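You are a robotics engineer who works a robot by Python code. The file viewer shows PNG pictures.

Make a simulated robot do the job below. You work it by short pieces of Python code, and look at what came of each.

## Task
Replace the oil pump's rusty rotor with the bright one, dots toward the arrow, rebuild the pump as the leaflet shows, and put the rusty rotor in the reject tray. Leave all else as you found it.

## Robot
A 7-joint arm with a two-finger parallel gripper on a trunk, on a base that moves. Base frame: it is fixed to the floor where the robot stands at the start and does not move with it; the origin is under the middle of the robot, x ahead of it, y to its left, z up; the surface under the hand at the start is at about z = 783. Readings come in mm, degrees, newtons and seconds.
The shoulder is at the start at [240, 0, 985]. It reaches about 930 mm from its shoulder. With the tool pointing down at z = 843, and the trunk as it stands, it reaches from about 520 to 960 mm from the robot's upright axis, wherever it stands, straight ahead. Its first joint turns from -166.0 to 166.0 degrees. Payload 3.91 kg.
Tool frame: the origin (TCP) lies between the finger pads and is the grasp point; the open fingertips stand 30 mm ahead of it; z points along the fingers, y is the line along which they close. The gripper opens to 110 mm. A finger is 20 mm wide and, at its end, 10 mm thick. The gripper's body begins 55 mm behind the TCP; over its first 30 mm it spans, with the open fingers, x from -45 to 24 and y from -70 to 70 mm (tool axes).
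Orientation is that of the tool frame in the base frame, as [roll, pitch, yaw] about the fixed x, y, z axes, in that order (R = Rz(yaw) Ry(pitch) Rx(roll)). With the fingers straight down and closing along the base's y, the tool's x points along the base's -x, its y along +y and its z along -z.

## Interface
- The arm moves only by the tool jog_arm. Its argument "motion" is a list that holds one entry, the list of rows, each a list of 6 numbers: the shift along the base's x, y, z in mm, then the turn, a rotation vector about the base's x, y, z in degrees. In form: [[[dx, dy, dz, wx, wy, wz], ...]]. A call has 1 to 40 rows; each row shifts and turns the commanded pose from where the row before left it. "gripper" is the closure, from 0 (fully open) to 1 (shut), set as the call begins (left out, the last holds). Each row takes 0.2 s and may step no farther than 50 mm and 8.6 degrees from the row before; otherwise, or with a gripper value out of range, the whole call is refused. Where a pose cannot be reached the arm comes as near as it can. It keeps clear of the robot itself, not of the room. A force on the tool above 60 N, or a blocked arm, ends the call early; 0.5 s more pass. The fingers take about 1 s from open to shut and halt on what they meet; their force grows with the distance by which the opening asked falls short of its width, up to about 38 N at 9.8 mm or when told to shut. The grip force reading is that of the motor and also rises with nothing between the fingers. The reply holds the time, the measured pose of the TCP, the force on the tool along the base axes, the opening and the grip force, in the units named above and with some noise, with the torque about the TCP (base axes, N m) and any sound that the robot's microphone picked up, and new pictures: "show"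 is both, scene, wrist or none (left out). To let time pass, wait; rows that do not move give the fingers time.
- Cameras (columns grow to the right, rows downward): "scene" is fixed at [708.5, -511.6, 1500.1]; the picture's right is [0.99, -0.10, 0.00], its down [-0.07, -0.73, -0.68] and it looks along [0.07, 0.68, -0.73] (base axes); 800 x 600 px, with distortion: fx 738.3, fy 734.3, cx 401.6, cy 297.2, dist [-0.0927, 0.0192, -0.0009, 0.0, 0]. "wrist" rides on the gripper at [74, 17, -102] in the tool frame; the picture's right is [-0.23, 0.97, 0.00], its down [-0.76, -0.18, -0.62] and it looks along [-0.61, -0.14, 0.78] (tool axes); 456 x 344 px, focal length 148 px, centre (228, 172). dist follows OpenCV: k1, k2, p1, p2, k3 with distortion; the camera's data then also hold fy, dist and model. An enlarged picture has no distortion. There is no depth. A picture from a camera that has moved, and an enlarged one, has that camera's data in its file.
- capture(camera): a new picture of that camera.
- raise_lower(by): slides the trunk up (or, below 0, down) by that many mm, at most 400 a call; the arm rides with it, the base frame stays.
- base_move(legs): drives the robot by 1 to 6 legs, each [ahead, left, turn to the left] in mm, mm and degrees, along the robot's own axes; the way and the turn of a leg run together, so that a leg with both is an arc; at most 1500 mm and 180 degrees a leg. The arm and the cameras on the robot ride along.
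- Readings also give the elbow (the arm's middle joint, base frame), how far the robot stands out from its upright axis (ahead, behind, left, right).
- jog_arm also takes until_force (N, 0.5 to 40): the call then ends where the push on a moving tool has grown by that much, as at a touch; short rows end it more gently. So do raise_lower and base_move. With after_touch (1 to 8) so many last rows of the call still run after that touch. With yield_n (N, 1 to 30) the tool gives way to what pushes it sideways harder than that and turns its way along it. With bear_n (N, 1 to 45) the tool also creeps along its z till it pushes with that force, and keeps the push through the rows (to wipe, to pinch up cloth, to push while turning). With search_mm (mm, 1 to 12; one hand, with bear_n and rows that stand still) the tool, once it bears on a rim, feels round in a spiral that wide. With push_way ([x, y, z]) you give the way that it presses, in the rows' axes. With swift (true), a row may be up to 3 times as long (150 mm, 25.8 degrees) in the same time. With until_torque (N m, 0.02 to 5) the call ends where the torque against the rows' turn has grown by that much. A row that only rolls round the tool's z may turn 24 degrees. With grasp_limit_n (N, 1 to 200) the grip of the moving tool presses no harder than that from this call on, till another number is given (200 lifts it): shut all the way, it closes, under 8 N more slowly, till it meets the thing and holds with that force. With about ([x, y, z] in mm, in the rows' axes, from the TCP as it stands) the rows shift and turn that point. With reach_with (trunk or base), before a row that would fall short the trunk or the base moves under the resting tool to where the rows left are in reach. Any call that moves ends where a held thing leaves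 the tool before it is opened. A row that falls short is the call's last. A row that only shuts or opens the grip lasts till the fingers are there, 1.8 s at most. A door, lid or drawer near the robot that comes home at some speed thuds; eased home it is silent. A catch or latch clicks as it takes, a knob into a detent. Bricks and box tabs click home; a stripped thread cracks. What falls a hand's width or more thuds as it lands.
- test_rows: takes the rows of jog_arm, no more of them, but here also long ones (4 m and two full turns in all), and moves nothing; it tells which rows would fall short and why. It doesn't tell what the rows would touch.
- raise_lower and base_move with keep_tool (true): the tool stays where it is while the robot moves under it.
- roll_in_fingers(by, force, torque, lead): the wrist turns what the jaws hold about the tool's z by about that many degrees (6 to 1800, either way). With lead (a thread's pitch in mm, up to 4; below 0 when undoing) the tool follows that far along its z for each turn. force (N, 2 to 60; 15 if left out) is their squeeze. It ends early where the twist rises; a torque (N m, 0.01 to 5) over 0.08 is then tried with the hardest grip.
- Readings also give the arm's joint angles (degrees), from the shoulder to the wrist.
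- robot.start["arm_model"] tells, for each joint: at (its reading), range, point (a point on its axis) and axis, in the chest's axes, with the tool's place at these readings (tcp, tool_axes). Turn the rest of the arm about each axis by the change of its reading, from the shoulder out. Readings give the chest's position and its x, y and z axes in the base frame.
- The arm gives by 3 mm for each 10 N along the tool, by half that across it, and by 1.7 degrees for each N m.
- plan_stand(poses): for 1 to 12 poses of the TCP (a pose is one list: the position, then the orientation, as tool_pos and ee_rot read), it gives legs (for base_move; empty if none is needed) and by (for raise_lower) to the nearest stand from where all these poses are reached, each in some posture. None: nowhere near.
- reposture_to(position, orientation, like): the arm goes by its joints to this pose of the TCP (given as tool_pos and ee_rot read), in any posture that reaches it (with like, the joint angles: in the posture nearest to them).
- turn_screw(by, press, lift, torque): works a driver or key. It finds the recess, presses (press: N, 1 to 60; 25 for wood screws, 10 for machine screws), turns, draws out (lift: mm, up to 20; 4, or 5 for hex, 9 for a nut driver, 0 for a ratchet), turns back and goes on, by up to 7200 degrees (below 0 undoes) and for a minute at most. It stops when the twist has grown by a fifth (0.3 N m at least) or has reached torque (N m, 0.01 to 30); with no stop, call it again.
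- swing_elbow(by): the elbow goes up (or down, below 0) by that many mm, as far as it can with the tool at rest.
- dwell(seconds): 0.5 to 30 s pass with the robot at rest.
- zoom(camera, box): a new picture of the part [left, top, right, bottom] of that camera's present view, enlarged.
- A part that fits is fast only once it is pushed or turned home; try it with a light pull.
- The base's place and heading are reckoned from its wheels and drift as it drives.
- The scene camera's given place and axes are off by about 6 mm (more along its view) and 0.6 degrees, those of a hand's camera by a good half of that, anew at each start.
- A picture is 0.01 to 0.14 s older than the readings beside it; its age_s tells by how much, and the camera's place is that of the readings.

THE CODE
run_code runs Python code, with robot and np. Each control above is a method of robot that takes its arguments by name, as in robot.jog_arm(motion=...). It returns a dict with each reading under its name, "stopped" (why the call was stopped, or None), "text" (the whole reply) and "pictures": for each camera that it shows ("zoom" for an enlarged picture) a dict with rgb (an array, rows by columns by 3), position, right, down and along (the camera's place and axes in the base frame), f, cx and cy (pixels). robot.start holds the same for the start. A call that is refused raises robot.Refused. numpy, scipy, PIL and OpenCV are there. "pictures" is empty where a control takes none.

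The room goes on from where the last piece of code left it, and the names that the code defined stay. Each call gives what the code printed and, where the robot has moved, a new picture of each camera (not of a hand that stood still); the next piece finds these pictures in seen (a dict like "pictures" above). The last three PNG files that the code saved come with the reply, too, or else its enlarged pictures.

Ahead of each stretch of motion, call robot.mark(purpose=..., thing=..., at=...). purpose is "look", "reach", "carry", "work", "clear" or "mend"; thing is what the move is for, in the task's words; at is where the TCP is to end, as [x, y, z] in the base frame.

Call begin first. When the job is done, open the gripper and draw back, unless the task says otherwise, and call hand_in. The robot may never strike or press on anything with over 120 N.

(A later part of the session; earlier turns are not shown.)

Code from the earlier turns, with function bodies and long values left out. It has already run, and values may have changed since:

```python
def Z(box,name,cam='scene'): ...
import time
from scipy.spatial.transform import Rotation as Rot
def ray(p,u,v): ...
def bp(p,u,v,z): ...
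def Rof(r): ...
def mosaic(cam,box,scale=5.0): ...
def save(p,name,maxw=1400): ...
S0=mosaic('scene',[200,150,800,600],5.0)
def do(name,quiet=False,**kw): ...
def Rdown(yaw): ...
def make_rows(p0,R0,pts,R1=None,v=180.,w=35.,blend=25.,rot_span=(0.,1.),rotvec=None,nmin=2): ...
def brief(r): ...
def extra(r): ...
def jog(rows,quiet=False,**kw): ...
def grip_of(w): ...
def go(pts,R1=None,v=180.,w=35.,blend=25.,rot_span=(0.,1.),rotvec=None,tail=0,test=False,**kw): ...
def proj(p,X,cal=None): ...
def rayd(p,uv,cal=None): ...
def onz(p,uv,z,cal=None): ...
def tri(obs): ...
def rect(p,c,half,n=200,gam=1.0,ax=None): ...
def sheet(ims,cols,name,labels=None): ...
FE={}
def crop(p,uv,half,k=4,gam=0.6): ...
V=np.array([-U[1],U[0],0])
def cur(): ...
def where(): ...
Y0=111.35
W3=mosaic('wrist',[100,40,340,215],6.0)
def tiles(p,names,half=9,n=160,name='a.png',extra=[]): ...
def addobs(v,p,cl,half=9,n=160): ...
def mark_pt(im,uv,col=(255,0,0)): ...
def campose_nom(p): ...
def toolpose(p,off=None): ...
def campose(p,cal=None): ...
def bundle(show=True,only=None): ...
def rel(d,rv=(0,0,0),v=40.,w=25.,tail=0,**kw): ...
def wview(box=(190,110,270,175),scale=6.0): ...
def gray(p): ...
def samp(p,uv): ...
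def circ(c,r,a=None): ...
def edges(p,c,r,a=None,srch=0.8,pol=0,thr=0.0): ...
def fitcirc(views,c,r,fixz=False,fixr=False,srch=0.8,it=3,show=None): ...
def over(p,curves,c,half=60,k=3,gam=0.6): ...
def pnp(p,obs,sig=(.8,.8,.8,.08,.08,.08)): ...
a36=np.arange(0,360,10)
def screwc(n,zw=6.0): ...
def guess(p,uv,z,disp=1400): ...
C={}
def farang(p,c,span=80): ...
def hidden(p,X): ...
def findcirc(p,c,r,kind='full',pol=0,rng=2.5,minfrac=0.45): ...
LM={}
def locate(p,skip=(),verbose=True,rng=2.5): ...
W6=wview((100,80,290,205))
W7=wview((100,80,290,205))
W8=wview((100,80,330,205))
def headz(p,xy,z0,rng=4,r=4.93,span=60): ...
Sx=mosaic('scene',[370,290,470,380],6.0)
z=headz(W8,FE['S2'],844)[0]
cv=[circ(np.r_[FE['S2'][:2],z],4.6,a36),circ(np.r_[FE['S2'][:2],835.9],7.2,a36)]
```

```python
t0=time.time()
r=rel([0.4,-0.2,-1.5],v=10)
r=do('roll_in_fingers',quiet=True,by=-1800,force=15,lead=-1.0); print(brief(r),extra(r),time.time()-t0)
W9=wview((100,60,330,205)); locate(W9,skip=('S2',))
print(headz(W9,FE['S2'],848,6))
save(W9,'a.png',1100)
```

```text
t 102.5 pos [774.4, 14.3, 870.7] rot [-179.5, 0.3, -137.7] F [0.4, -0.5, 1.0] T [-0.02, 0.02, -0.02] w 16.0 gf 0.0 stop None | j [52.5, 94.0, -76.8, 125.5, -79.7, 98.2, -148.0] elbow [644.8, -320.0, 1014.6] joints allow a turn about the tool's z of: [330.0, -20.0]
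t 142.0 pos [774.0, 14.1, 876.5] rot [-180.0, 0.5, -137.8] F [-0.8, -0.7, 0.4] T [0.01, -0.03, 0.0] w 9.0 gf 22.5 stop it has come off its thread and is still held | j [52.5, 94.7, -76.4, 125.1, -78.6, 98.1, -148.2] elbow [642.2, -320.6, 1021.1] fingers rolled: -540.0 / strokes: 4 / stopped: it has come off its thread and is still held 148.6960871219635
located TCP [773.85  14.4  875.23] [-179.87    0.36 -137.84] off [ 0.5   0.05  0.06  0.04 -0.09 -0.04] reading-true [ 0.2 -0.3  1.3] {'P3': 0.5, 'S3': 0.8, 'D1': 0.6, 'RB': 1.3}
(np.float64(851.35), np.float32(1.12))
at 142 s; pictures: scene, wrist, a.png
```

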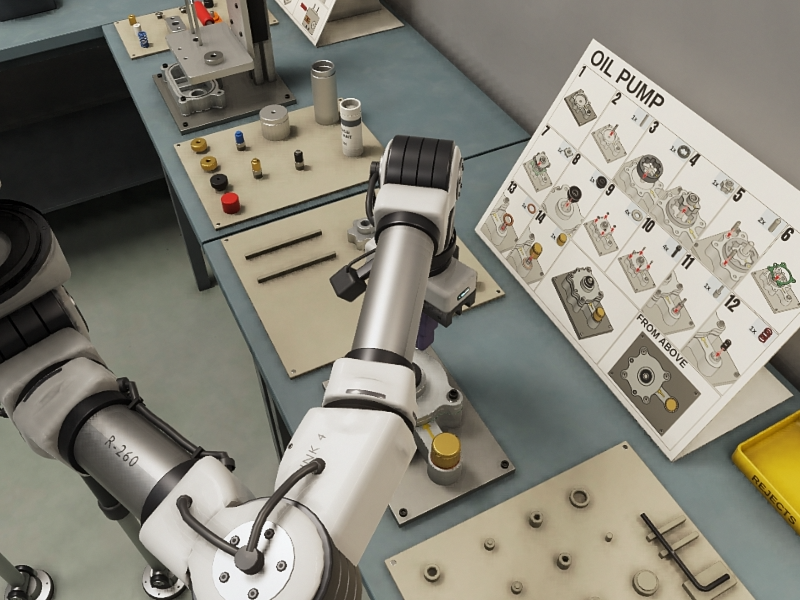

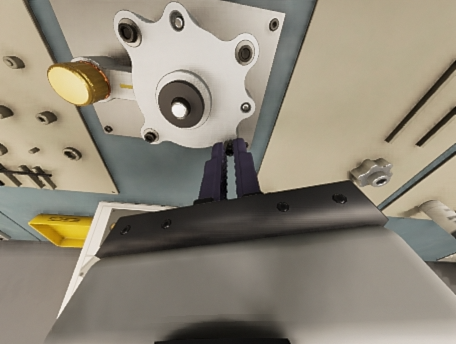

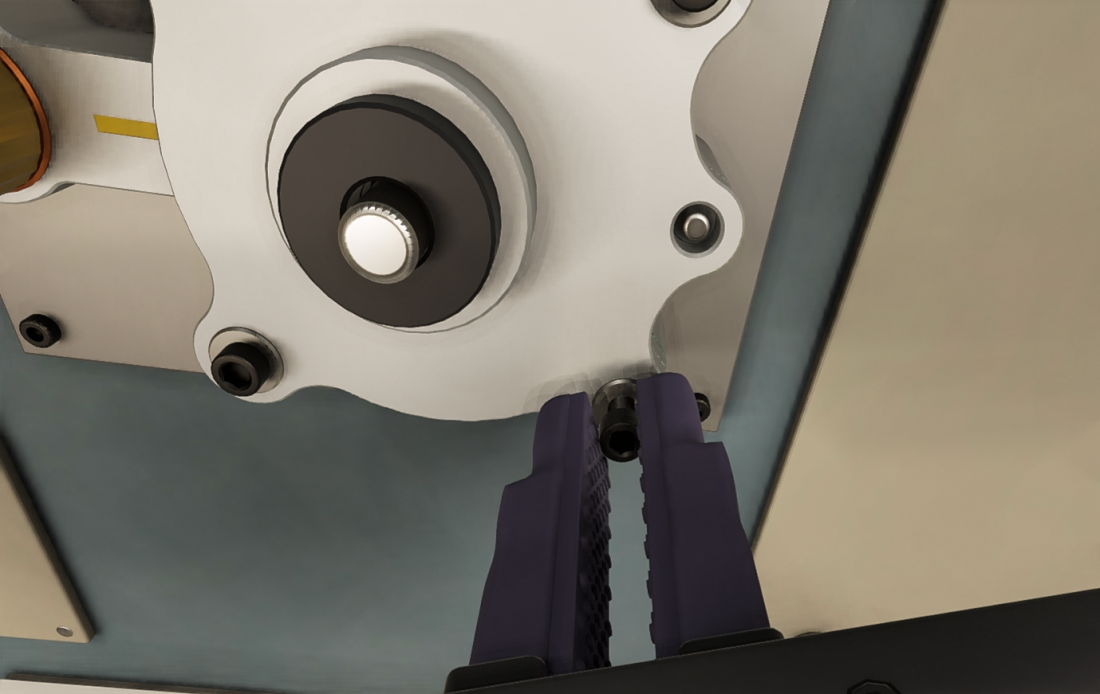

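```python
Sx=mosaic('scene',[370,290,470,380],6.0)
cv=[circ(np.r_[FE['S2'][:2],851.35],4.6,a36),circ(np.r_[FE['S2'][:2],835.9],7.2,a36)]
sheet([over(W9,cv,FE['S2'],70,4),over(Sx,cv,FE['S2'],70,4)],2,'a.png')
# holders on the right mat, from the first scene picture
H={}
for n,uv,z in [('T1',(773,845),800),('T2',(838,941),800),('T3',(911,1044),800),('G1',(667,903),795),('G2',(730,1005),795),('ring',(871,799),790),('dow',(536,970),795)]:
    H[n]=guess(S0,uv,z); print(n,H[n])
Wm=mosaic('wrist',[0,30,130,210],4.0); Wm['off']=W9['off']; save(Wm,'b.png')
```

```text
T1 [ 871.013 -191.176  800.   ]
T2 [ 888.781 -236.59   800.   ]
T3 [ 907.666 -281.603  800.   ]
G1 [ 820.159 -210.572  795.   ]
G2 [ 838.297 -256.763  795.   ]
ring [ 923.369 -169.186  790.   ]
dow [ 759.48  -233.942  795.   ]
at 142 s; pictures: a.png, b.png
```

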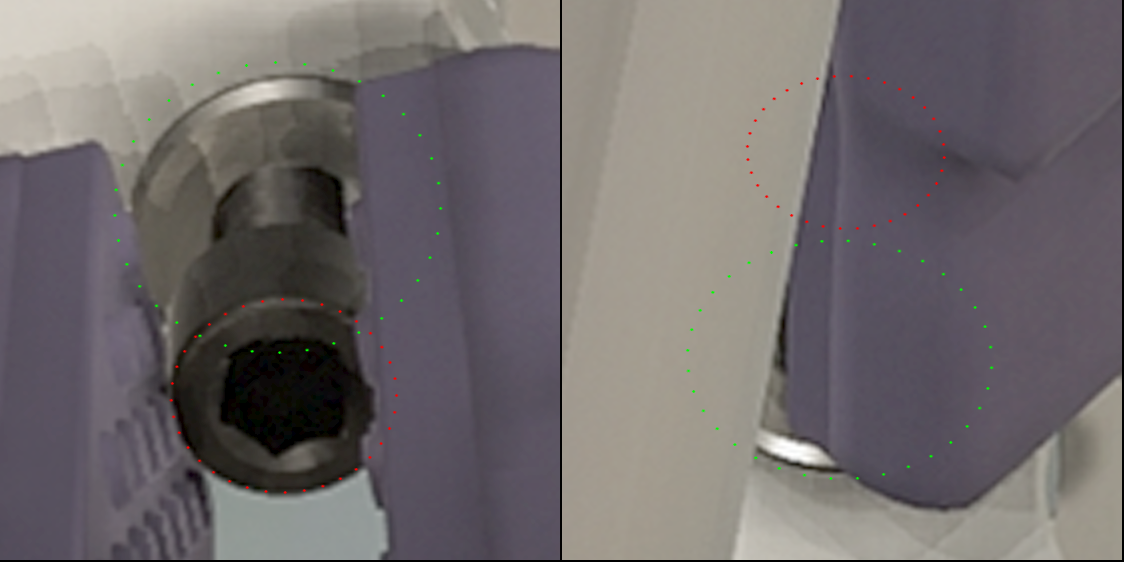

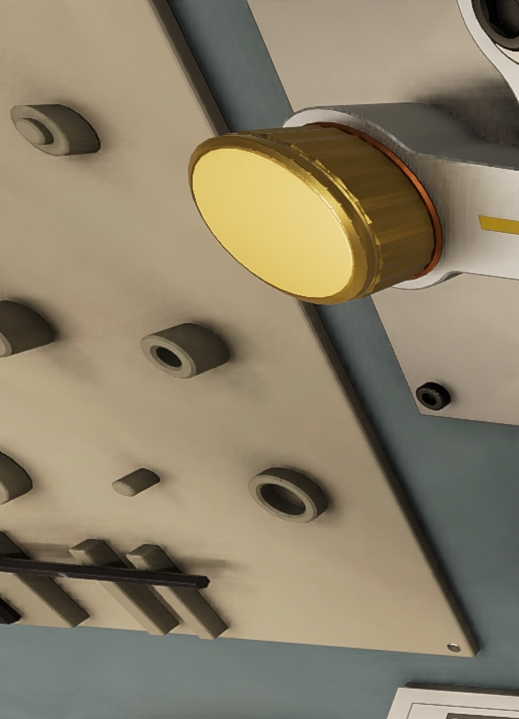

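```python
robot.mark(purpose='carry',thing='cover screw (to its holder)',at=[871,-191,836])
r=rel([0.2,0.1,7],v=10)
Wa=wview((190,110,266,167)); Wa['off']=np.zeros(6)
Wb=wview((100,60,330,205)); locate(Wb,skip=('S2',)); Wa['off']=Wb['off']
Sx=mosaic('scene',[370,290,470,380],6.0)
cv=[circ(np.r_[FE['S2'][:2],858.35],4.6,a36),circ(np.r_[FE['S2'][:2],835.9],7.2,a36)]
sheet([over(Wa,cv,FE['S2']+[0,0,4],80,4),over(Sx,cv,FE['S2']+[0,0,4],80,4)],2,'a.png')
```

```text
t 143.1 pos [773.7, 14.2, 884.3] rot [-179.9, 0.5, -137.8] F [0.7, -0.4, 0.3] T [0.0, -0.02, -0.01] w 9.0 gf 23.2 stop None | j [52.4, 95.2, -75.5, 124.8, -77.7, 98.5, -148.2] elbow [641.1, -320.4, 1026.8] joints allow a turn about the tool's z of: [330.0, -20.0]
located TCP [773.9   14.34 882.5 ] [-179.88    0.46 -137.83] off [-0.32  2.13 -0.48  0.05 -0.01 -0.16] reading-true [-0.2 -0.1  1.8] {'P3': 0.8, 'S3': 0.8, 'D1': 0.9, 'RB': 0.7}
at 143 s; pictures: scene, wrist, a.png
```

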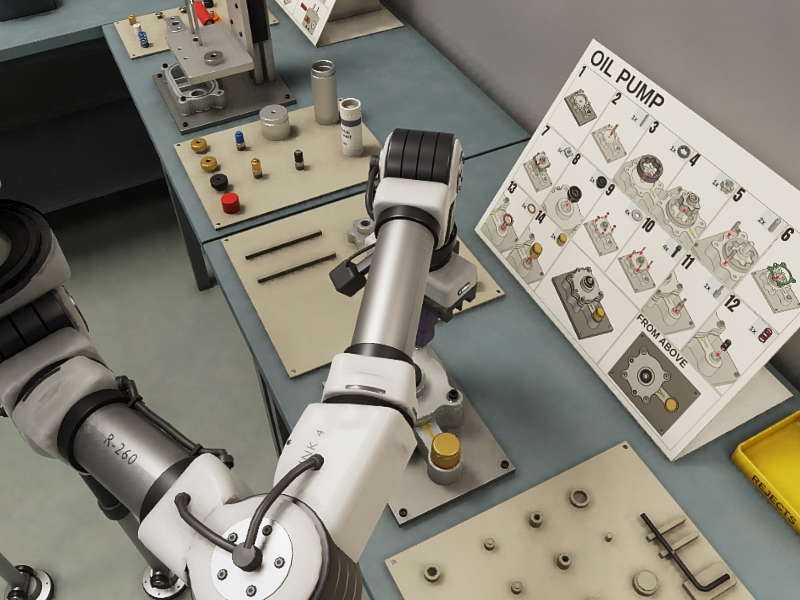

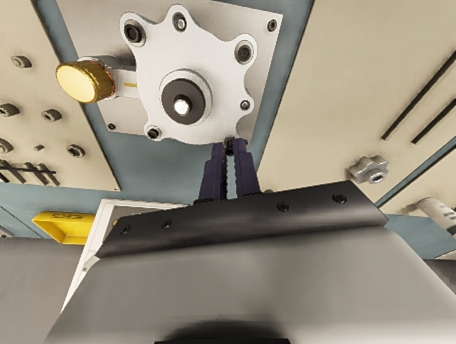

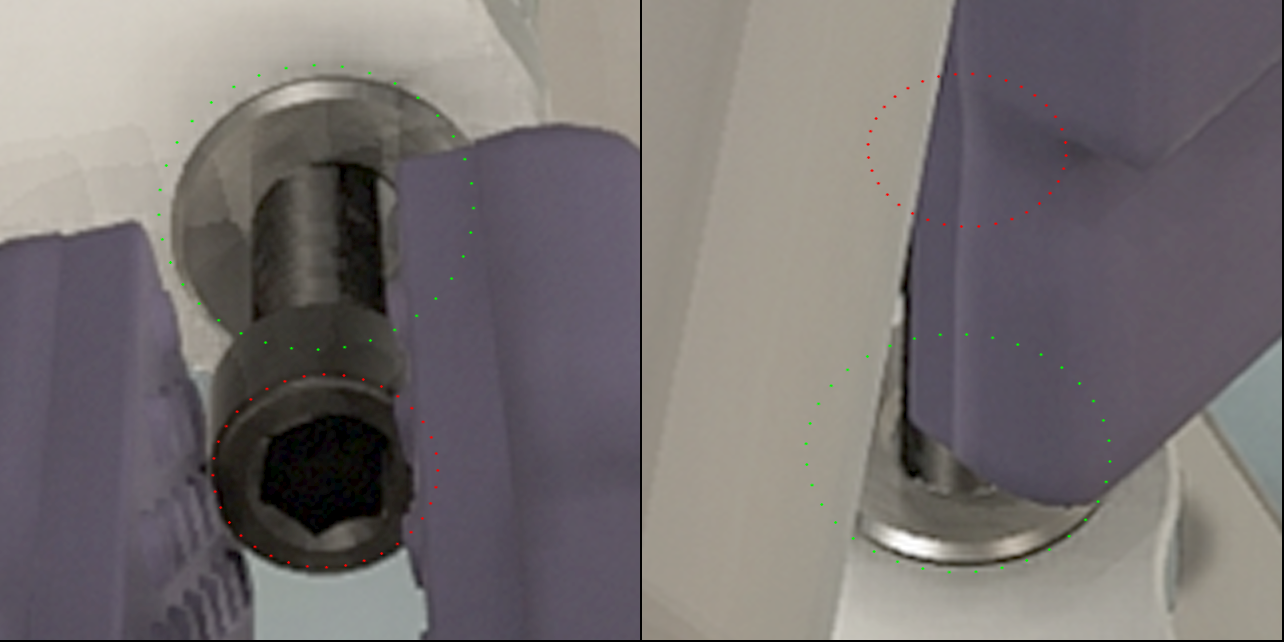

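```python
EST={}
def setest(t,R): EST['t']=np.array(t,float); EST['R']=np.array(R,float)
_jog=jog
def jog(rows,quiet=False,**kw):
    rows=np.asarray(rows,float).reshape(-1,6); r=_jog(rows,quiet,**kw)
    if r['stopped'] or any(k in kw for k in('bear_n','yield_n','search_mm','about')):
        setest(np.array(r['tool_pos'])-BIAS,Rof(r))
    else:
        EST['t']=EST['t']+rows[:,:3].sum(0)
        for w in rows[:,3:]: EST['R']=Rot.from_rotvec(w,degrees=True).as_matrix()@EST['R']
    return r
BIAS=np.array([0.4,0,1.7])
def cur(): return EST['t'].copy(),EST['R'].copy()
def look(box=(100,60,330,205),scale=6.0,skip=(),use=True,rng=3.0):
    p=wview(box,scale); 
    if use:
        t,R=locate(p,skip,rng=rng); print('   dead-reckoned minus located',(EST['t']-t).round(2),Rot.from_matrix(EST['R']@R.T).as_rotvec(degrees=True).round(2)); setest(t,R)
    return p
setest(*toolpose(Wb))
# holder T1 from scene + wrist
X,e=tri([(S0,(np.array((773,845))+.5)*3125/1400-.5),(Wm,(165,356))]); print(X,e)
x,med,n=fitcirc([(S0,None,1),(Wm,None,1)],X,3.4,srch=1.0); print(x,med,n)
T1=x[:3]
t,R=cur()
r=go([[t[0],t[1],915],[T1[0]-5,T1[1]+10,905],[T1[0],T1[1],T1[2]+62]],Rdown(Y0),v=130,w=50,rot_span=(0.1,0.9),tail=1)
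Wc=wview((100,20,340,205)); save(Wc,'a.png',1200)
```

```text
[ 871.69  -189.626  796.237] [0.2697502080370726, 0.26975020803701444]
[ 872.019 -189.389  795.731    3.042] 0.04468370217182782 125
t 147.7 pos [873.1, -187.9, 858.5] rot [180.0, 0.0, 111.5] F [-0.9, 0.3, -0.5] T [0.02, -0.02, -0.03] w 9.0 gf 22.7 stop None | j [68.4, 103.3, -88.9, 103.7, -76.8, 88.0, -76.2] elbow [557.7, -366.4, 1068.8] joints allow a turn about the tool's z of: [250.0, -90.0]
at 148 s; pictures: scene, wrist, a.png
```

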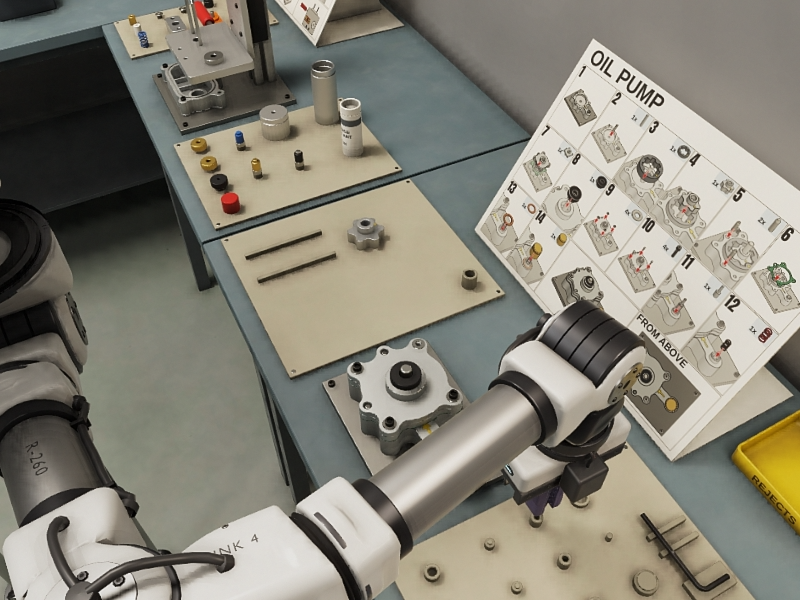

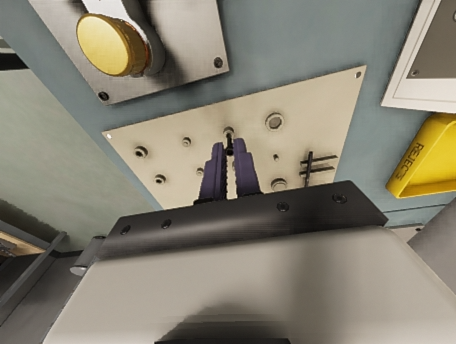

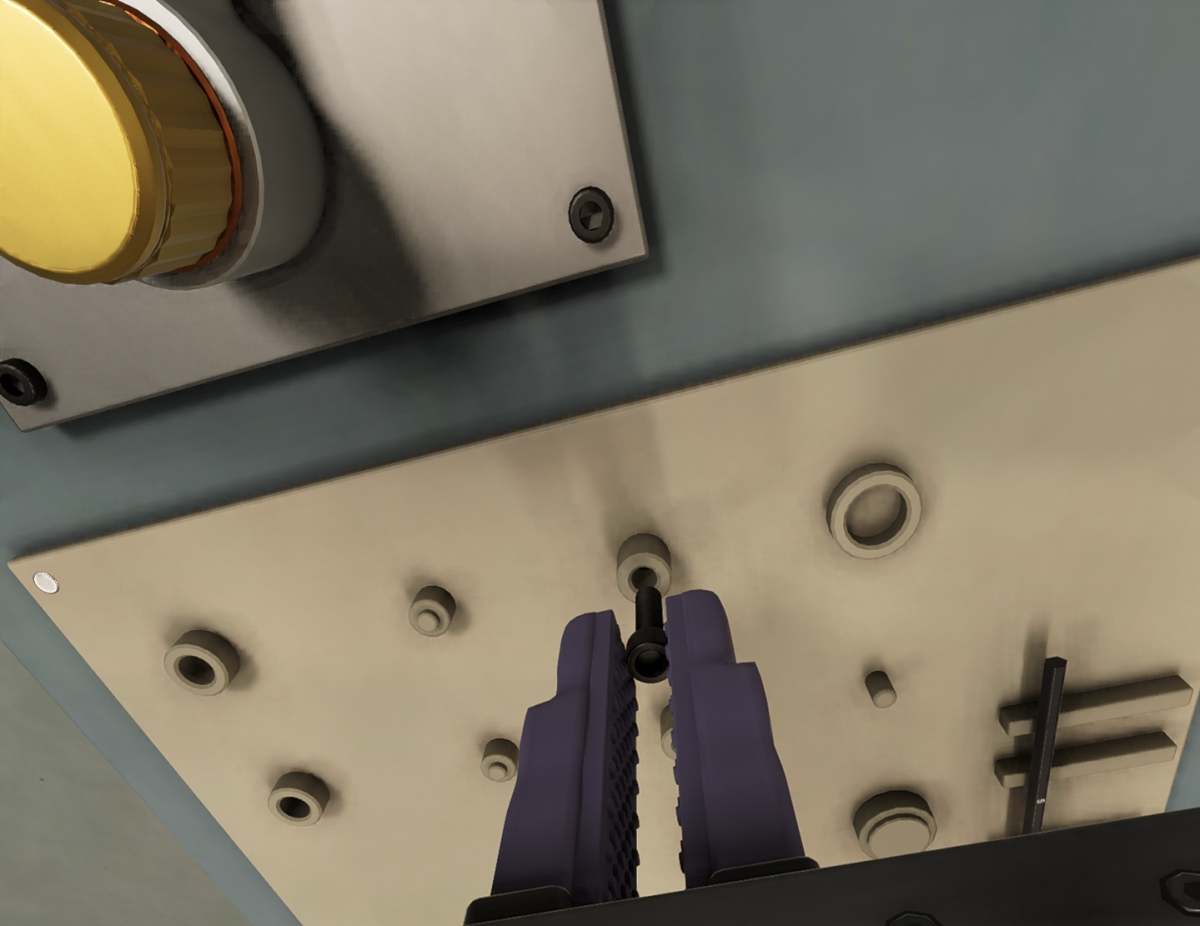

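```python
t,R=locate(Wc,skip=('S2',)); print(EST['t']-t)
Sx=mosaic('scene',[480,460,613,560],6.0)
def px(p,uv,disp): s=p['rgb'].shape[1]/disp; return (np.array(uv)+.5)*s-.5
for n,a,b,r0 in [('T1',(773,845),(644,578),3.1),('ring',(871,799),(876,515),7.6),('dow',(536,970),(193,668),4.2)]:
    X,e=tri([(S0,px(S0,a,1400)),(Wc,px(Wc,b,1200))])
    x,med,k=fitcirc([(S0,None,1),(Wc,None if n!='T1' else np.arange(20,200,4),1)],X,r0,srch=1.0); print(n,X,e,x,med,k); C[n]=(x,med,k)
for n,a in [('T2',(838,943))]:
    x,med,k=fitcirc([(S0,None,1)],guess(S0,a,C['T1'][0][2]),3.05,fixz=True,srch=1.0); print(n,x,med,k); C[n]=(x,med,k)
def axisring(t,R,xy,z,r): return t+(circ([xy[0],xy[1],z],r,a36))@R.T
cv=[circ(C['T1'][0][:3],3.05,a36),axisring(t,R,(0,0),24,4.6),axisring(t,R,(0,0),50,2.9)]
sheet([over(Wc,cv,t-[0,0,45],90,3),over(Sx,cv,t-[0,0,52],90,3)],2,'a.png')
```

```text
located TCP [ 872.62 -188.64  857.51] [-180.      0.06  111.48] off [ 0.33 -0.77 -2.33 -0.03 -0.02 -0.03] reading-true [0.5 0.7 1. ] {'P3': 0.1, 'P4': 1.0, 'RA': 1.0}
[-0.606 -0.75   0.224]
T1 [ 872.03  -189.154  795.559] [0.07569021704267684, 0.07569021704273186] [ 872.008 -189.386  795.75     3.054] 0.028975278719772568 117
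ring [ 923.475 -168.975  789.54 ] [0.03802752884401645, 0.03802752884416588] [ 923.518 -169.282  789.189    7.094] 0.0918603964736806 140
dow [ 759.453 -232.426  791.652] [0.37311591490939144, 0.3731159149096056] [ 759.7   -233.004  791.544    4.434] 0.0324228800853148 142
T2 [ 890.257 -236.158  795.75     3.042] 0.025431363007703434 72
at 148 s; pictures: a.png
```

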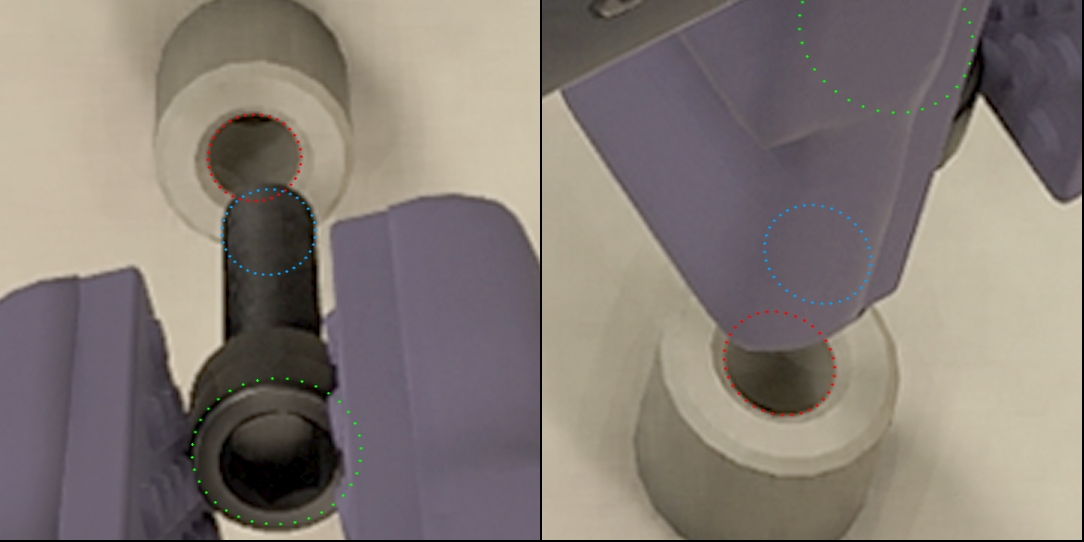

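```python
setest(t,R)
LM['T1']=(C['T1'][0][:3],3.05,'full',1); LM['T2']=(C['T2'][0][:3],3.05,'full',1); LM['dow']=(C['dow'][0][:3],4.43,'full',1)
T1=C['T1'][0][:3]; T2=C['T2'][0][:3]; T3=2*T2-T1; T4=3*T2-2*T1; print(T3,T4)
r=go([[T1[0]-0.05,T1[1]+0.2,852],[T1[0]-0.05,T1[1]+0.2,833]],v=14,blend=2,until_force=4)
Wd=look((100,20,340,205),skip=('S2','T1'))
sheet([over(Wd,[circ(T1,3.05,a36)],T1+[0,0,8],90,3)],1,'a.png')
```

```text
[ 908.506 -282.931  795.75 ] [ 926.754 -329.703  795.75 ]
t 150.4 pos [872.3, -188.3, 837.5] rot [180.0, 0.0, 111.5] F [-0.4, 0.0, -0.1] T [-0.01, 0.0, 0.01] w 9.0 gf 22.6 stop stopped in row 11: the force on the tool changed by as much as was asked; the commanded pose now lies on the row's line, as far along as the tool got | j [68.5, 101.9, -90.7, 104.5, -78.7, 86.4, -75.9] elbow [557.9, -367.7, 1060.4] joints allow a turn about the tool's z of: [250.0, -90.0] / stopped in row 11: the force on the tool changed by as much as was asked; the commanded pose now lies on the row's line, as far along as the tool got
located TCP [ 871.63 -189.56  836.68] [-179.93   -0.05  111.49] off [ 0.15  0.15 -1.28  0.01 -0.02  0.01] reading-true [0.7 1.3 0.8] {'P3': 0.1, 'dow': 0.2}
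   dead-reckoned minus located [ 0.27  1.26 -0.88] [-0.02 -0.08  0.01]
at 150 s; pictures: scene, wrist, a.png
```

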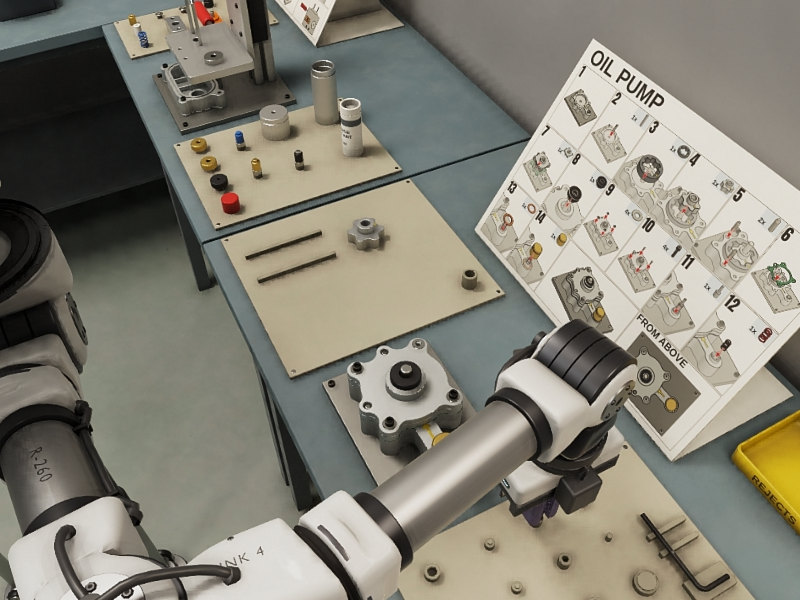

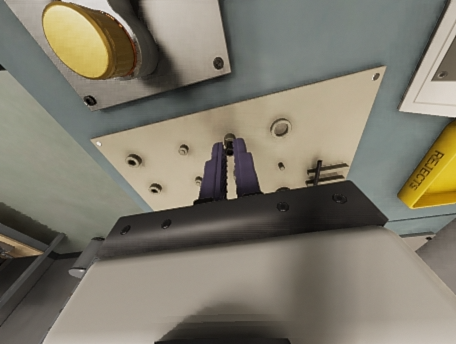

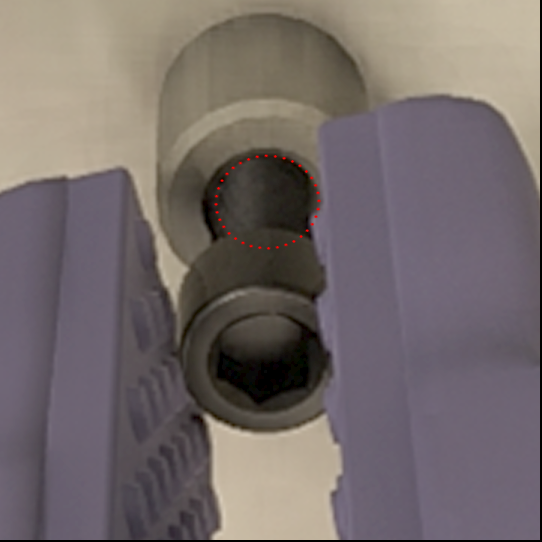

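```python
SCREW={'S2':dict(holder=T1.copy(),z=836.6)}
GONE=['S2']; LM.pop('T1'); LM.pop('S2')
def release(w,n=2): return jog(np.zeros((n,6)),gripper=grip_of(w),quiet=True)
def to_screw(n,via):
    s=FE[n]
    robot.mark(purpose='reach',thing='cover screw',at=[float(s[0]),float(s[1]),867.0])
    go(via+[[s[0],s[1],900],[s[0],s[1],879]],Rdown(Y0),v=140,w=50,blend=20,tail=1)
    return look((100,50,330,205))
robot.mark(purpose='clear',thing='cover screw in its holder',at=[871.6,-189.6,880])
release(20)
t,R=cur()
Wp=to_screw('S4',[[t[0],t[1],905]]); save(Wp,'a.png',1000)
```

```text
t 154.0 pos [730.3, -86.7, 880.2] rot [180.0, 0.1, 111.5] F [0.2, -0.7, 1.2] T [-0.03, -0.04, -0.01] w 20.0 gf 0.0 stop None | j [75.7, 108.2, -79.3, 133.2, -69.6, 85.2, -53.0] elbow [512.2, -376.1, 1104.2] joints allow a turn about the tool's z of: [50.0, -120.0]
located TCP [730.6  -87.55 878.76] [179.99   0.02 111.43] off [-0.57 -1.35 -1.55 -0.09  0.05 -0.05] reading-true [-0.3  0.9  1.4] {'P3': 0.7, 'P4': 1.2, 'S1': 0.4, 'S3': 0.2, 'S4': 0.5, 'D2': 2.6}
   dead-reckoned minus located [ 1.53 -0.01  0.24] [ 0.02  0.01 -0.08]
at 154 s; pictures: scene, wrist, a.png
```

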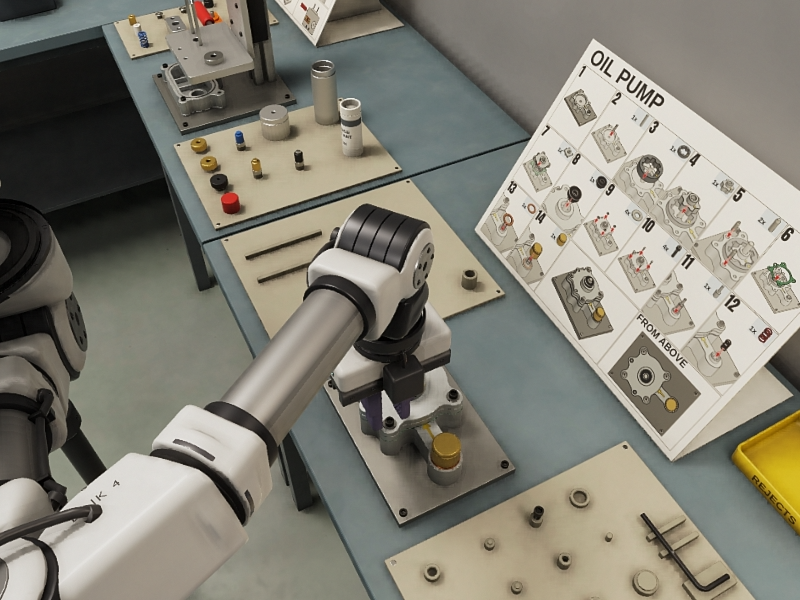

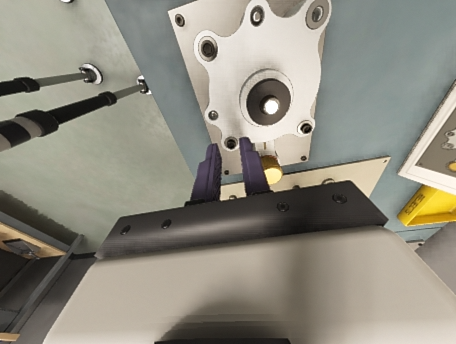

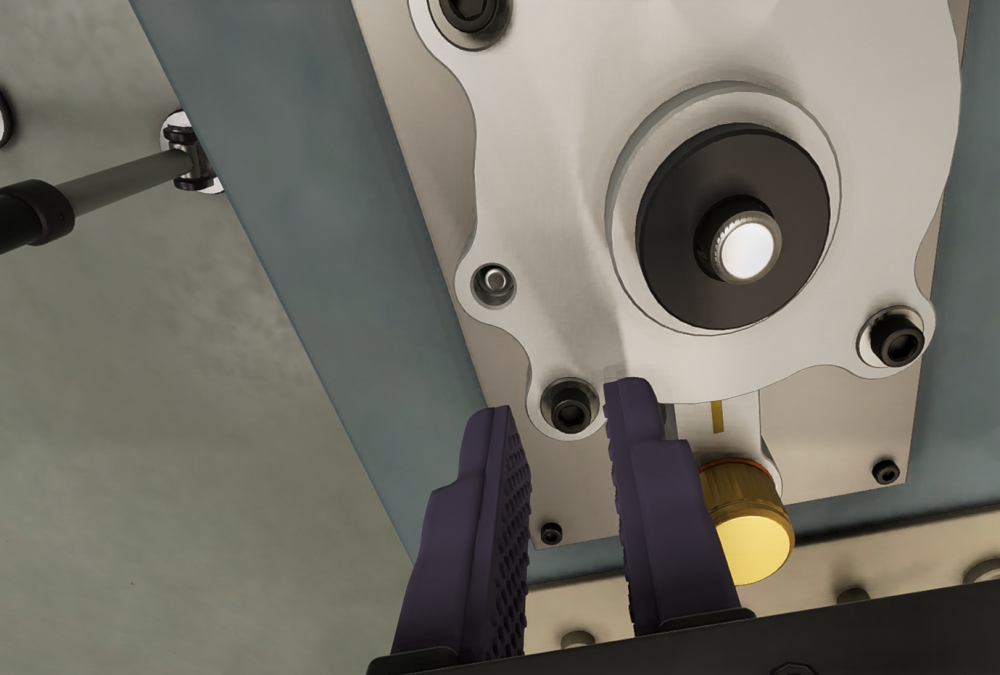

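```python
def undo(n):
    s=FE[n]
    go([[s[0],s[1],873],[s[0],s[1],867.1]],Rdown(Y0),v=25,blend=3,tail=1)
    robot.mark(purpose='work',thing='cover screw (undo)',at=[float(s[0]),float(s[1]),875.0])
    r=do('roll_in_fingers',quiet=True,by=-1800,force=20,torque=0.5,lead=-1.0); print(brief(r),extra(r))
    setest(np.array(r['tool_pos'])-BIAS,Rof(r)); LM.pop(n,None)
    p=look((100,50,330,205)); z=headz(p,s,EST['t'][2]-24.5,5); print('head top',z)
    t,R=cur()
    cv=[circ(np.r_[s[:2],z[0]],4.6,a36),circ(np.r_[s[:2],835.9],7.2,a36),axisring(t,R,(0,0),24,4.6)]
    sheet([over(p,cv,s+[0,0,4],80,3)],1,'a.png')
    return p,r
Wq,r=undo('S4')
```

```text
t 154.9 pos [732.6, -86.4, 868.0] rot [180.0, 0.0, 111.5] F [-0.5, 0.4, 0.2] T [0.01, -0.02, 0.0] w 20.0 gf 0.1 stop None | j [75.0, 107.6, -81.2, 133.4, -71.3, 84.3, -52.6] elbow [522.1, -378.0, 1100.7] joints allow a turn about the tool's z of: [60.0, -120.0]
t 219.9 pos [732.3, -86.4, 869.4] rot [-179.7, 0.5, -147.7] F [1.2, 0.4, 0.2] T [-0.01, -0.01, 0.01] w 16.8 gf 0.1 stop None | j [72.3, 92.6, -74.7, 133.9, -78.0, 98.8, -149.3] elbow [538.7, -387.4, 1010.1] mean force: [-0.12, -0.29, -0.31] / fingers rolled: -640.0 / strokes: 8
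located TCP [731.88 -87.4  868.53] [-179.57    0.49 -147.84] off [ 0.3   0.41 -0.96 -0.02 -0.14 -0.1 ] reading-true [0.4 1.  0.9] {'P1': 1.0, 'P4': 1.0, 'S1': 1.1, 'D1': 1.4, 'D2': 1.5, 'RA': 1.0, 'T2': 0.7, 'dow': 0.7}
   dead-reckoned minus located [ 0.02  1.   -0.83] [0.11 0.06 0.14]
head top (np.float64(843.53), np.float32(1.11))
at 220 s; pictures: scene, wrist, a.png
```

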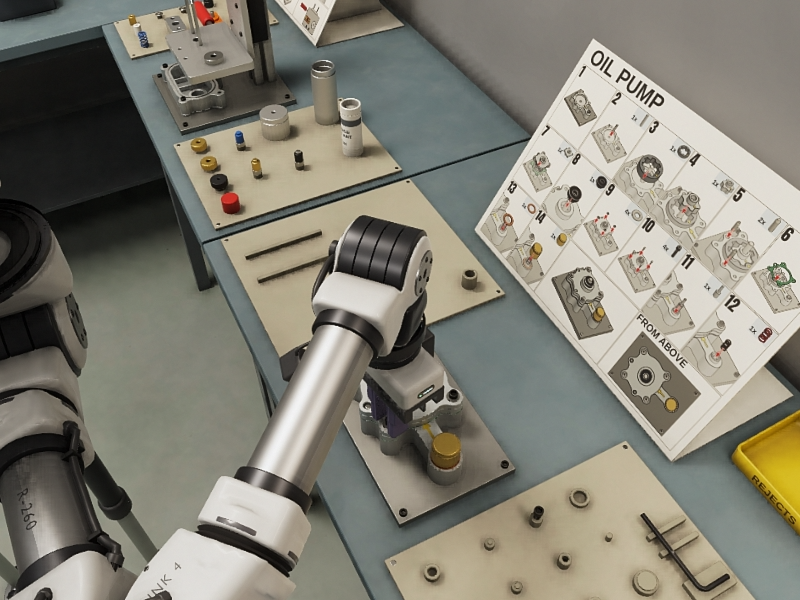

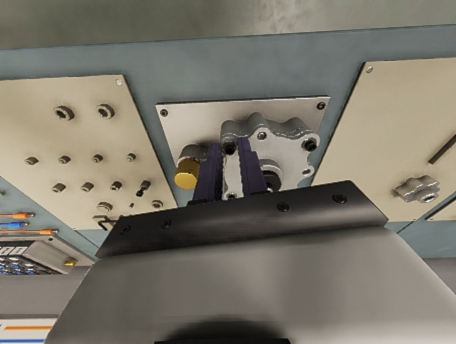

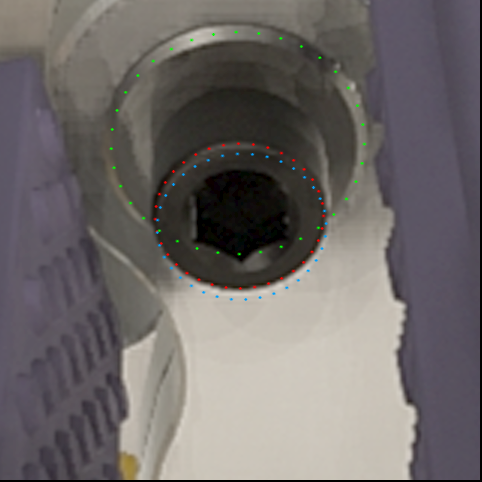

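```python
def roll_out(n,maxcalls=3):
    s=FE[n]
    for i in range(maxcalls):
        r=do('roll_in_fingers',quiet=True,by=-1800,force=20,lead=-1.0); print(brief(r),extra(r))
        setest(np.array(r['tool_pos'])-BIAS,Rof(r))
        p=look((100,50,330,205)); z=headz(p,s,EST['t'][2]-25,5); t,R=cur(); print('head top',z,'TCP-head',t[2]-z[0])
        if r['stopped']: break
        d=np.r_[s[:2]-t[:2],z[0]+25.0-t[2]]
        if abs(d[2])>0.9 or np.linalg.norm(d[:2])>1.0: rel(d,v=10)
    cv=[circ(np.r_[s[:2],z[0]],4.6,a36),circ(np.r_[s[:2],835.9],7.2,a36),axisring(t,R,(0,0),24,4.6)]
    sheet([over(p,cv,s+[0,0,4],80,3)],1,'a.png')
    return p,r,t[2]-z[0]
Wq,r,dz=roll_out('S4')
```

```text
t 286.4 pos [731.3, -88.0, 877.1] rot [-180.0, 0.8, -147.7] F [0.5, 0.0, 0.4] T [0.02, -0.05, -0.02] w 8.6 gf 24.2 stop it has come off its thread and is still held | j [72.4, 93.4, -72.5, 133.2, -75.7, 99.6, -149.6] elbow [538.7, -387.0, 1008.5] fingers rolled: -900.0 / strokes: 6 / stopped: it has come off its thread and is still held
located TCP [731.07 -88.09 875.59] [-179.91    0.61 -147.83] off [ 0.    0.48 -0.38 -0.07 -0.14 -0.03] reading-true [0.2 0.1 1.5] {'P1': 1.1, 'P3': 0.4, 'P4': 0.9, 'S1': 0.9, 'D1': 1.2, 'D2': 1.4, 'RA': 0.9, 'T2': 1.0, 'dow': 0.6}
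   dead-reckoned minus located [-0.17  0.09 -0.19] [ 0.17 -0.11  0.13]
head top (np.float64(850.04), np.float32(1.22)) TCP-head 25.548505427974874
at 286 s; pictures: scene, wrist, a.png
```

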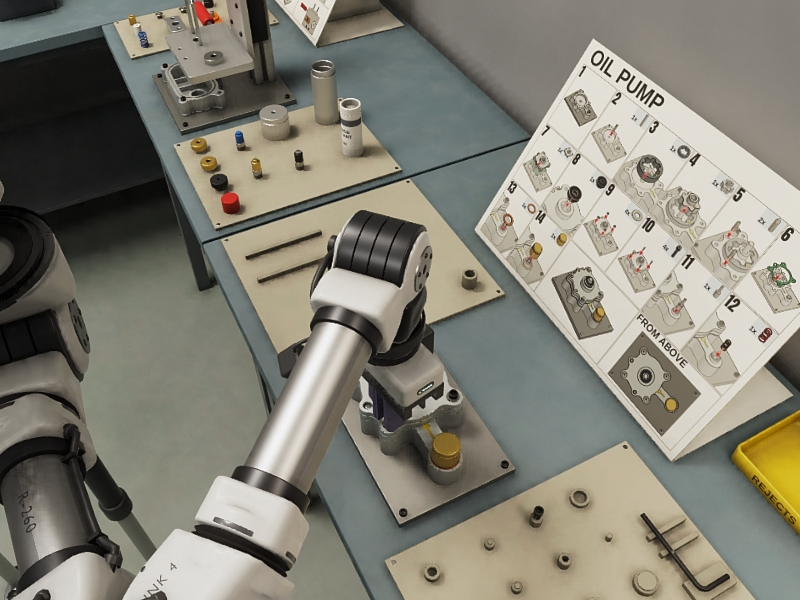

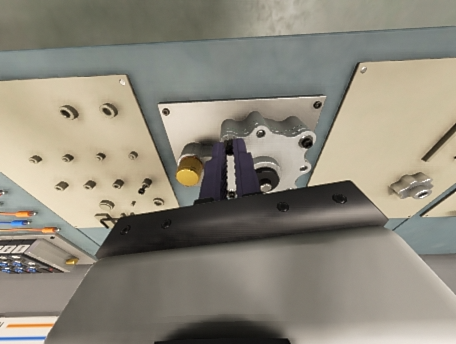

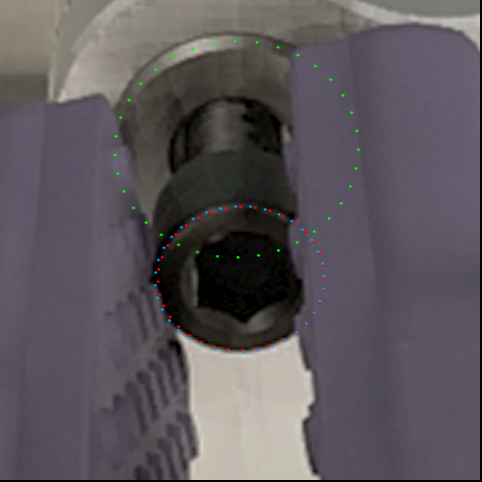

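```python
def inhand(n,dz):
    t,R=cur(); s=FE[n]
    return R.T@(np.r_[s[:2],t[2]-dz-26.3]-t), R.T@(np.r_[s[:2],t[2]-dz]-t)
def carry_screw(n,T,dz,via=[]):
    tip,head=inhand(n,dz); t,R=cur(); print('tip in hand',tip,'head',head)
    ax=R.T@np.array([0,0,-1.]); R0=Rdown(Y0); corr=Rot.align_vectors([[0,0,-1.]],[R0@ax])[0].as_matrix(); R1=corr@R0
    goal=T+[0,0,9]-R1@tip
    robot.mark(purpose='carry',thing='cover screw (to its holder)',at=[float(goal[0]),float(goal[1]),float(goal[2]-19)])
    p0,R0=cur()
    rows=np.r_[[[0,0,2,0,0,0],[0,0,4,0,0,0],[0,0,6,0,0,0],[0,0,9,0,0,0]],
               make_rows(p0+[0,0,21],R0,[[t[0],t[1],925]]+via+[[goal[0],goal[1],915],goal],R1,v=130,w=50,blend=20,rot_span=(0.08,0.85)),np.zeros((1,6))]
    jog(rows)
    return tip,head,R1
def see_tip(T,tip,head,skip=()):
    p=look((100,20,340,205),skip=skip); t,R=cur()
    sheet([over(p,[circ(T,3.05,a36),axisring(t,R,head[:2],head[2],4.6),axisring(t,R,tip[:2],tip[2],2.6)],t-[0,0,45],90,3)],1,'a.png')
    print('tip - hole',(t+R@tip-T).round(2)); return p
tip,head,R1=carry_screw('S4',T2,dz)
Wc=see_tip(T2,tip,head)
```

```text
tip in hand [-0.63  -0.042 51.858] head [-0.911 -0.081 25.56 ]
t 291.4 pos [891.2, -233.7, 857.4] rot [180.0, 0.8, 111.9] F [0.4, -1.0, 0.5] T [-0.01, 0.03, 0.01] w 8.6 gf 23.7 stop None | j [69.0, 103.3, -89.1, 96.8, -77.3, 89.4, -83.9] elbow [554.0, -366.8, 1059.5] joints allow a turn about the tool's z of: [260.0, -90.0]
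located TCP [ 890.77 -234.96  857.  ] [-179.99    0.49  111.65] off [-0.75 -1.26 -0.92 -0.01  0.01  0.06] reading-true [0.4 1.3 0.4] {'T2': 0.3, 'dow': 0.3}
   dead-reckoned minus located [-0.83 -0.06 -0.4 ] [-0.14  0.03 -0.3 ]
tip - hole [0.86 0.19 9.4 ]
at 291 s; pictures: scene, wrist, a.png
```

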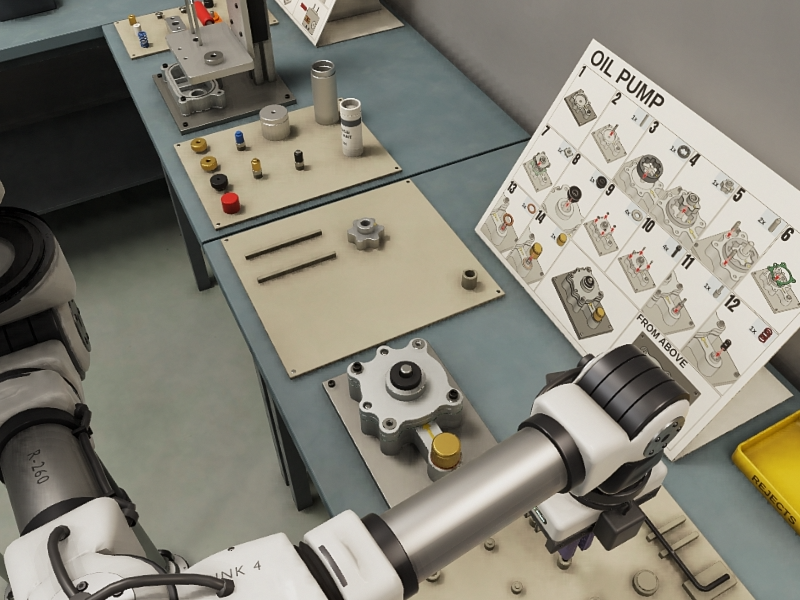

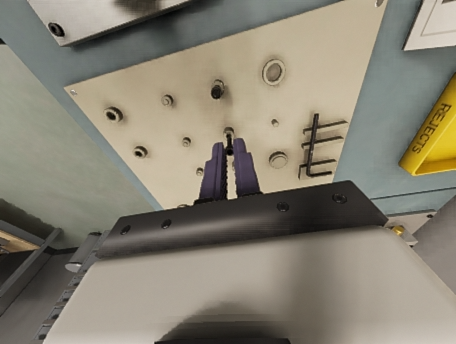

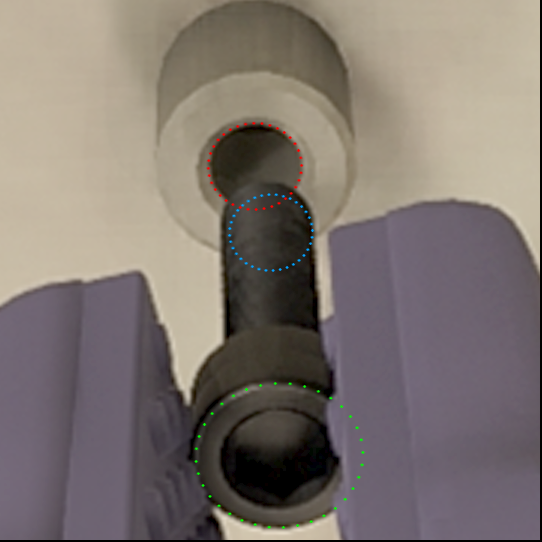

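```python
def seat_screw(n,T,tip,R1,fix=(0.3,0,0)):
    t,R=cur(); g=T-R1@(tip+np.array(fix))
    r=go([[g[0],g[1],g[2]+4],[g[0],g[1],g[2]-13]],R1,v=14,blend=2,rot_span=(0,0.25),until_force=4)
    t,R=cur(); print('tip depth below the rim',(T[2]-(t+R@tip)[2]).round(1))
    SCREW[n]=dict(holder=T.copy()); return T[2]-(t+R@tip)[2]
# more landmarks on the right mat
X=onz(Wc,proj(Wc,C['dow'][0][:3]-50*V),C['dow'][0][2]); f=findcirc(Wc,X,4.43,'full',1,3.0); print(f); LM['dow2']=(f[0],4.43,'full',1)
x,med,k=fitcirc([(S0,farang(S0,C['ring'][0],60),1),(Wc,farang(Wc,C['ring'][0],60),1)],C['ring'][0][:3],7.1,srch=0.8); print(x,med,k); LM['ring']=(x[:3],x[3],'far',1)
depth=seat_screw('S4',T2,tip,R1)
if depth>7:
    LM.pop('T2')
    robot.mark(purpose='clear',thing='cover screw in its holder',at=[890,-236,880]); release(20); t,R=cur()
    Wp=to_screw('S3',[[t[0],t[1],905]])
```

```text
(array([ 777.954, -279.685,  791.544]), 0.04935669122655595, 1.0, 0.8625671863555908)
[ 923.663 -169.356  789.103    7.156] 0.041370584243046515 62
t 294.2 pos [888.1, -233.0, 838.7] rot [-180.0, 0.6, 111.3] F [-0.1, -0.3, -0.1] T [0.0, -0.01, -0.02] w 8.6 gf 24.2 stop stopped in row 11: the force on the tool changed by as much as was asked; the commanded pose now lies on the row's line, as far along as the tool got | j [69.1, 102.0, -90.6, 97.5, -78.9, 87.9, -83.1] elbow [554.7, -369.9, 1049.3] joints allow a turn about the tool's z of: [260.0, -90.0] / stopped in row 11: the force on the tool changed by as much as was asked; the commanded pose now lies on the row's line, as far along as the tool got
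tip depth below the rim 10.6
t 298.0 pos [805.9, -62.3, 881.4] rot [-179.8, 0.1, 111.4] F [0.5, -0.3, -0.4] T [-0.01, 0.03, 0.02] w 19.4 gf 0.1 stop None | j [63.5, 108.9, -84.1, 119.9, -70.8, 85.9, -54.6] elbow [581.0, -343.0, 1100.0] joints allow a turn about the tool's z of: [230.0, -120.0]
located TCP [804.71 -61.86 879.4 ] [-179.86    0.11  111.21] off [-0.1  -0.48 -3.42 -0.05 -0.03 -0.02] reading-true [ 1.2 -0.4  2. ] {'P4': 0.8, 'S1': 0.5, 'S3': 0.3, 'D2': 2.0}
   dead-reckoned minus located [-1.49  1.92 -0.4 ] [ 0.16 -0.09  0.14]
at 298 s; pictures: scene, wrist, 345_zoom.png, 346_zoom.png, 347_zoom.png
```

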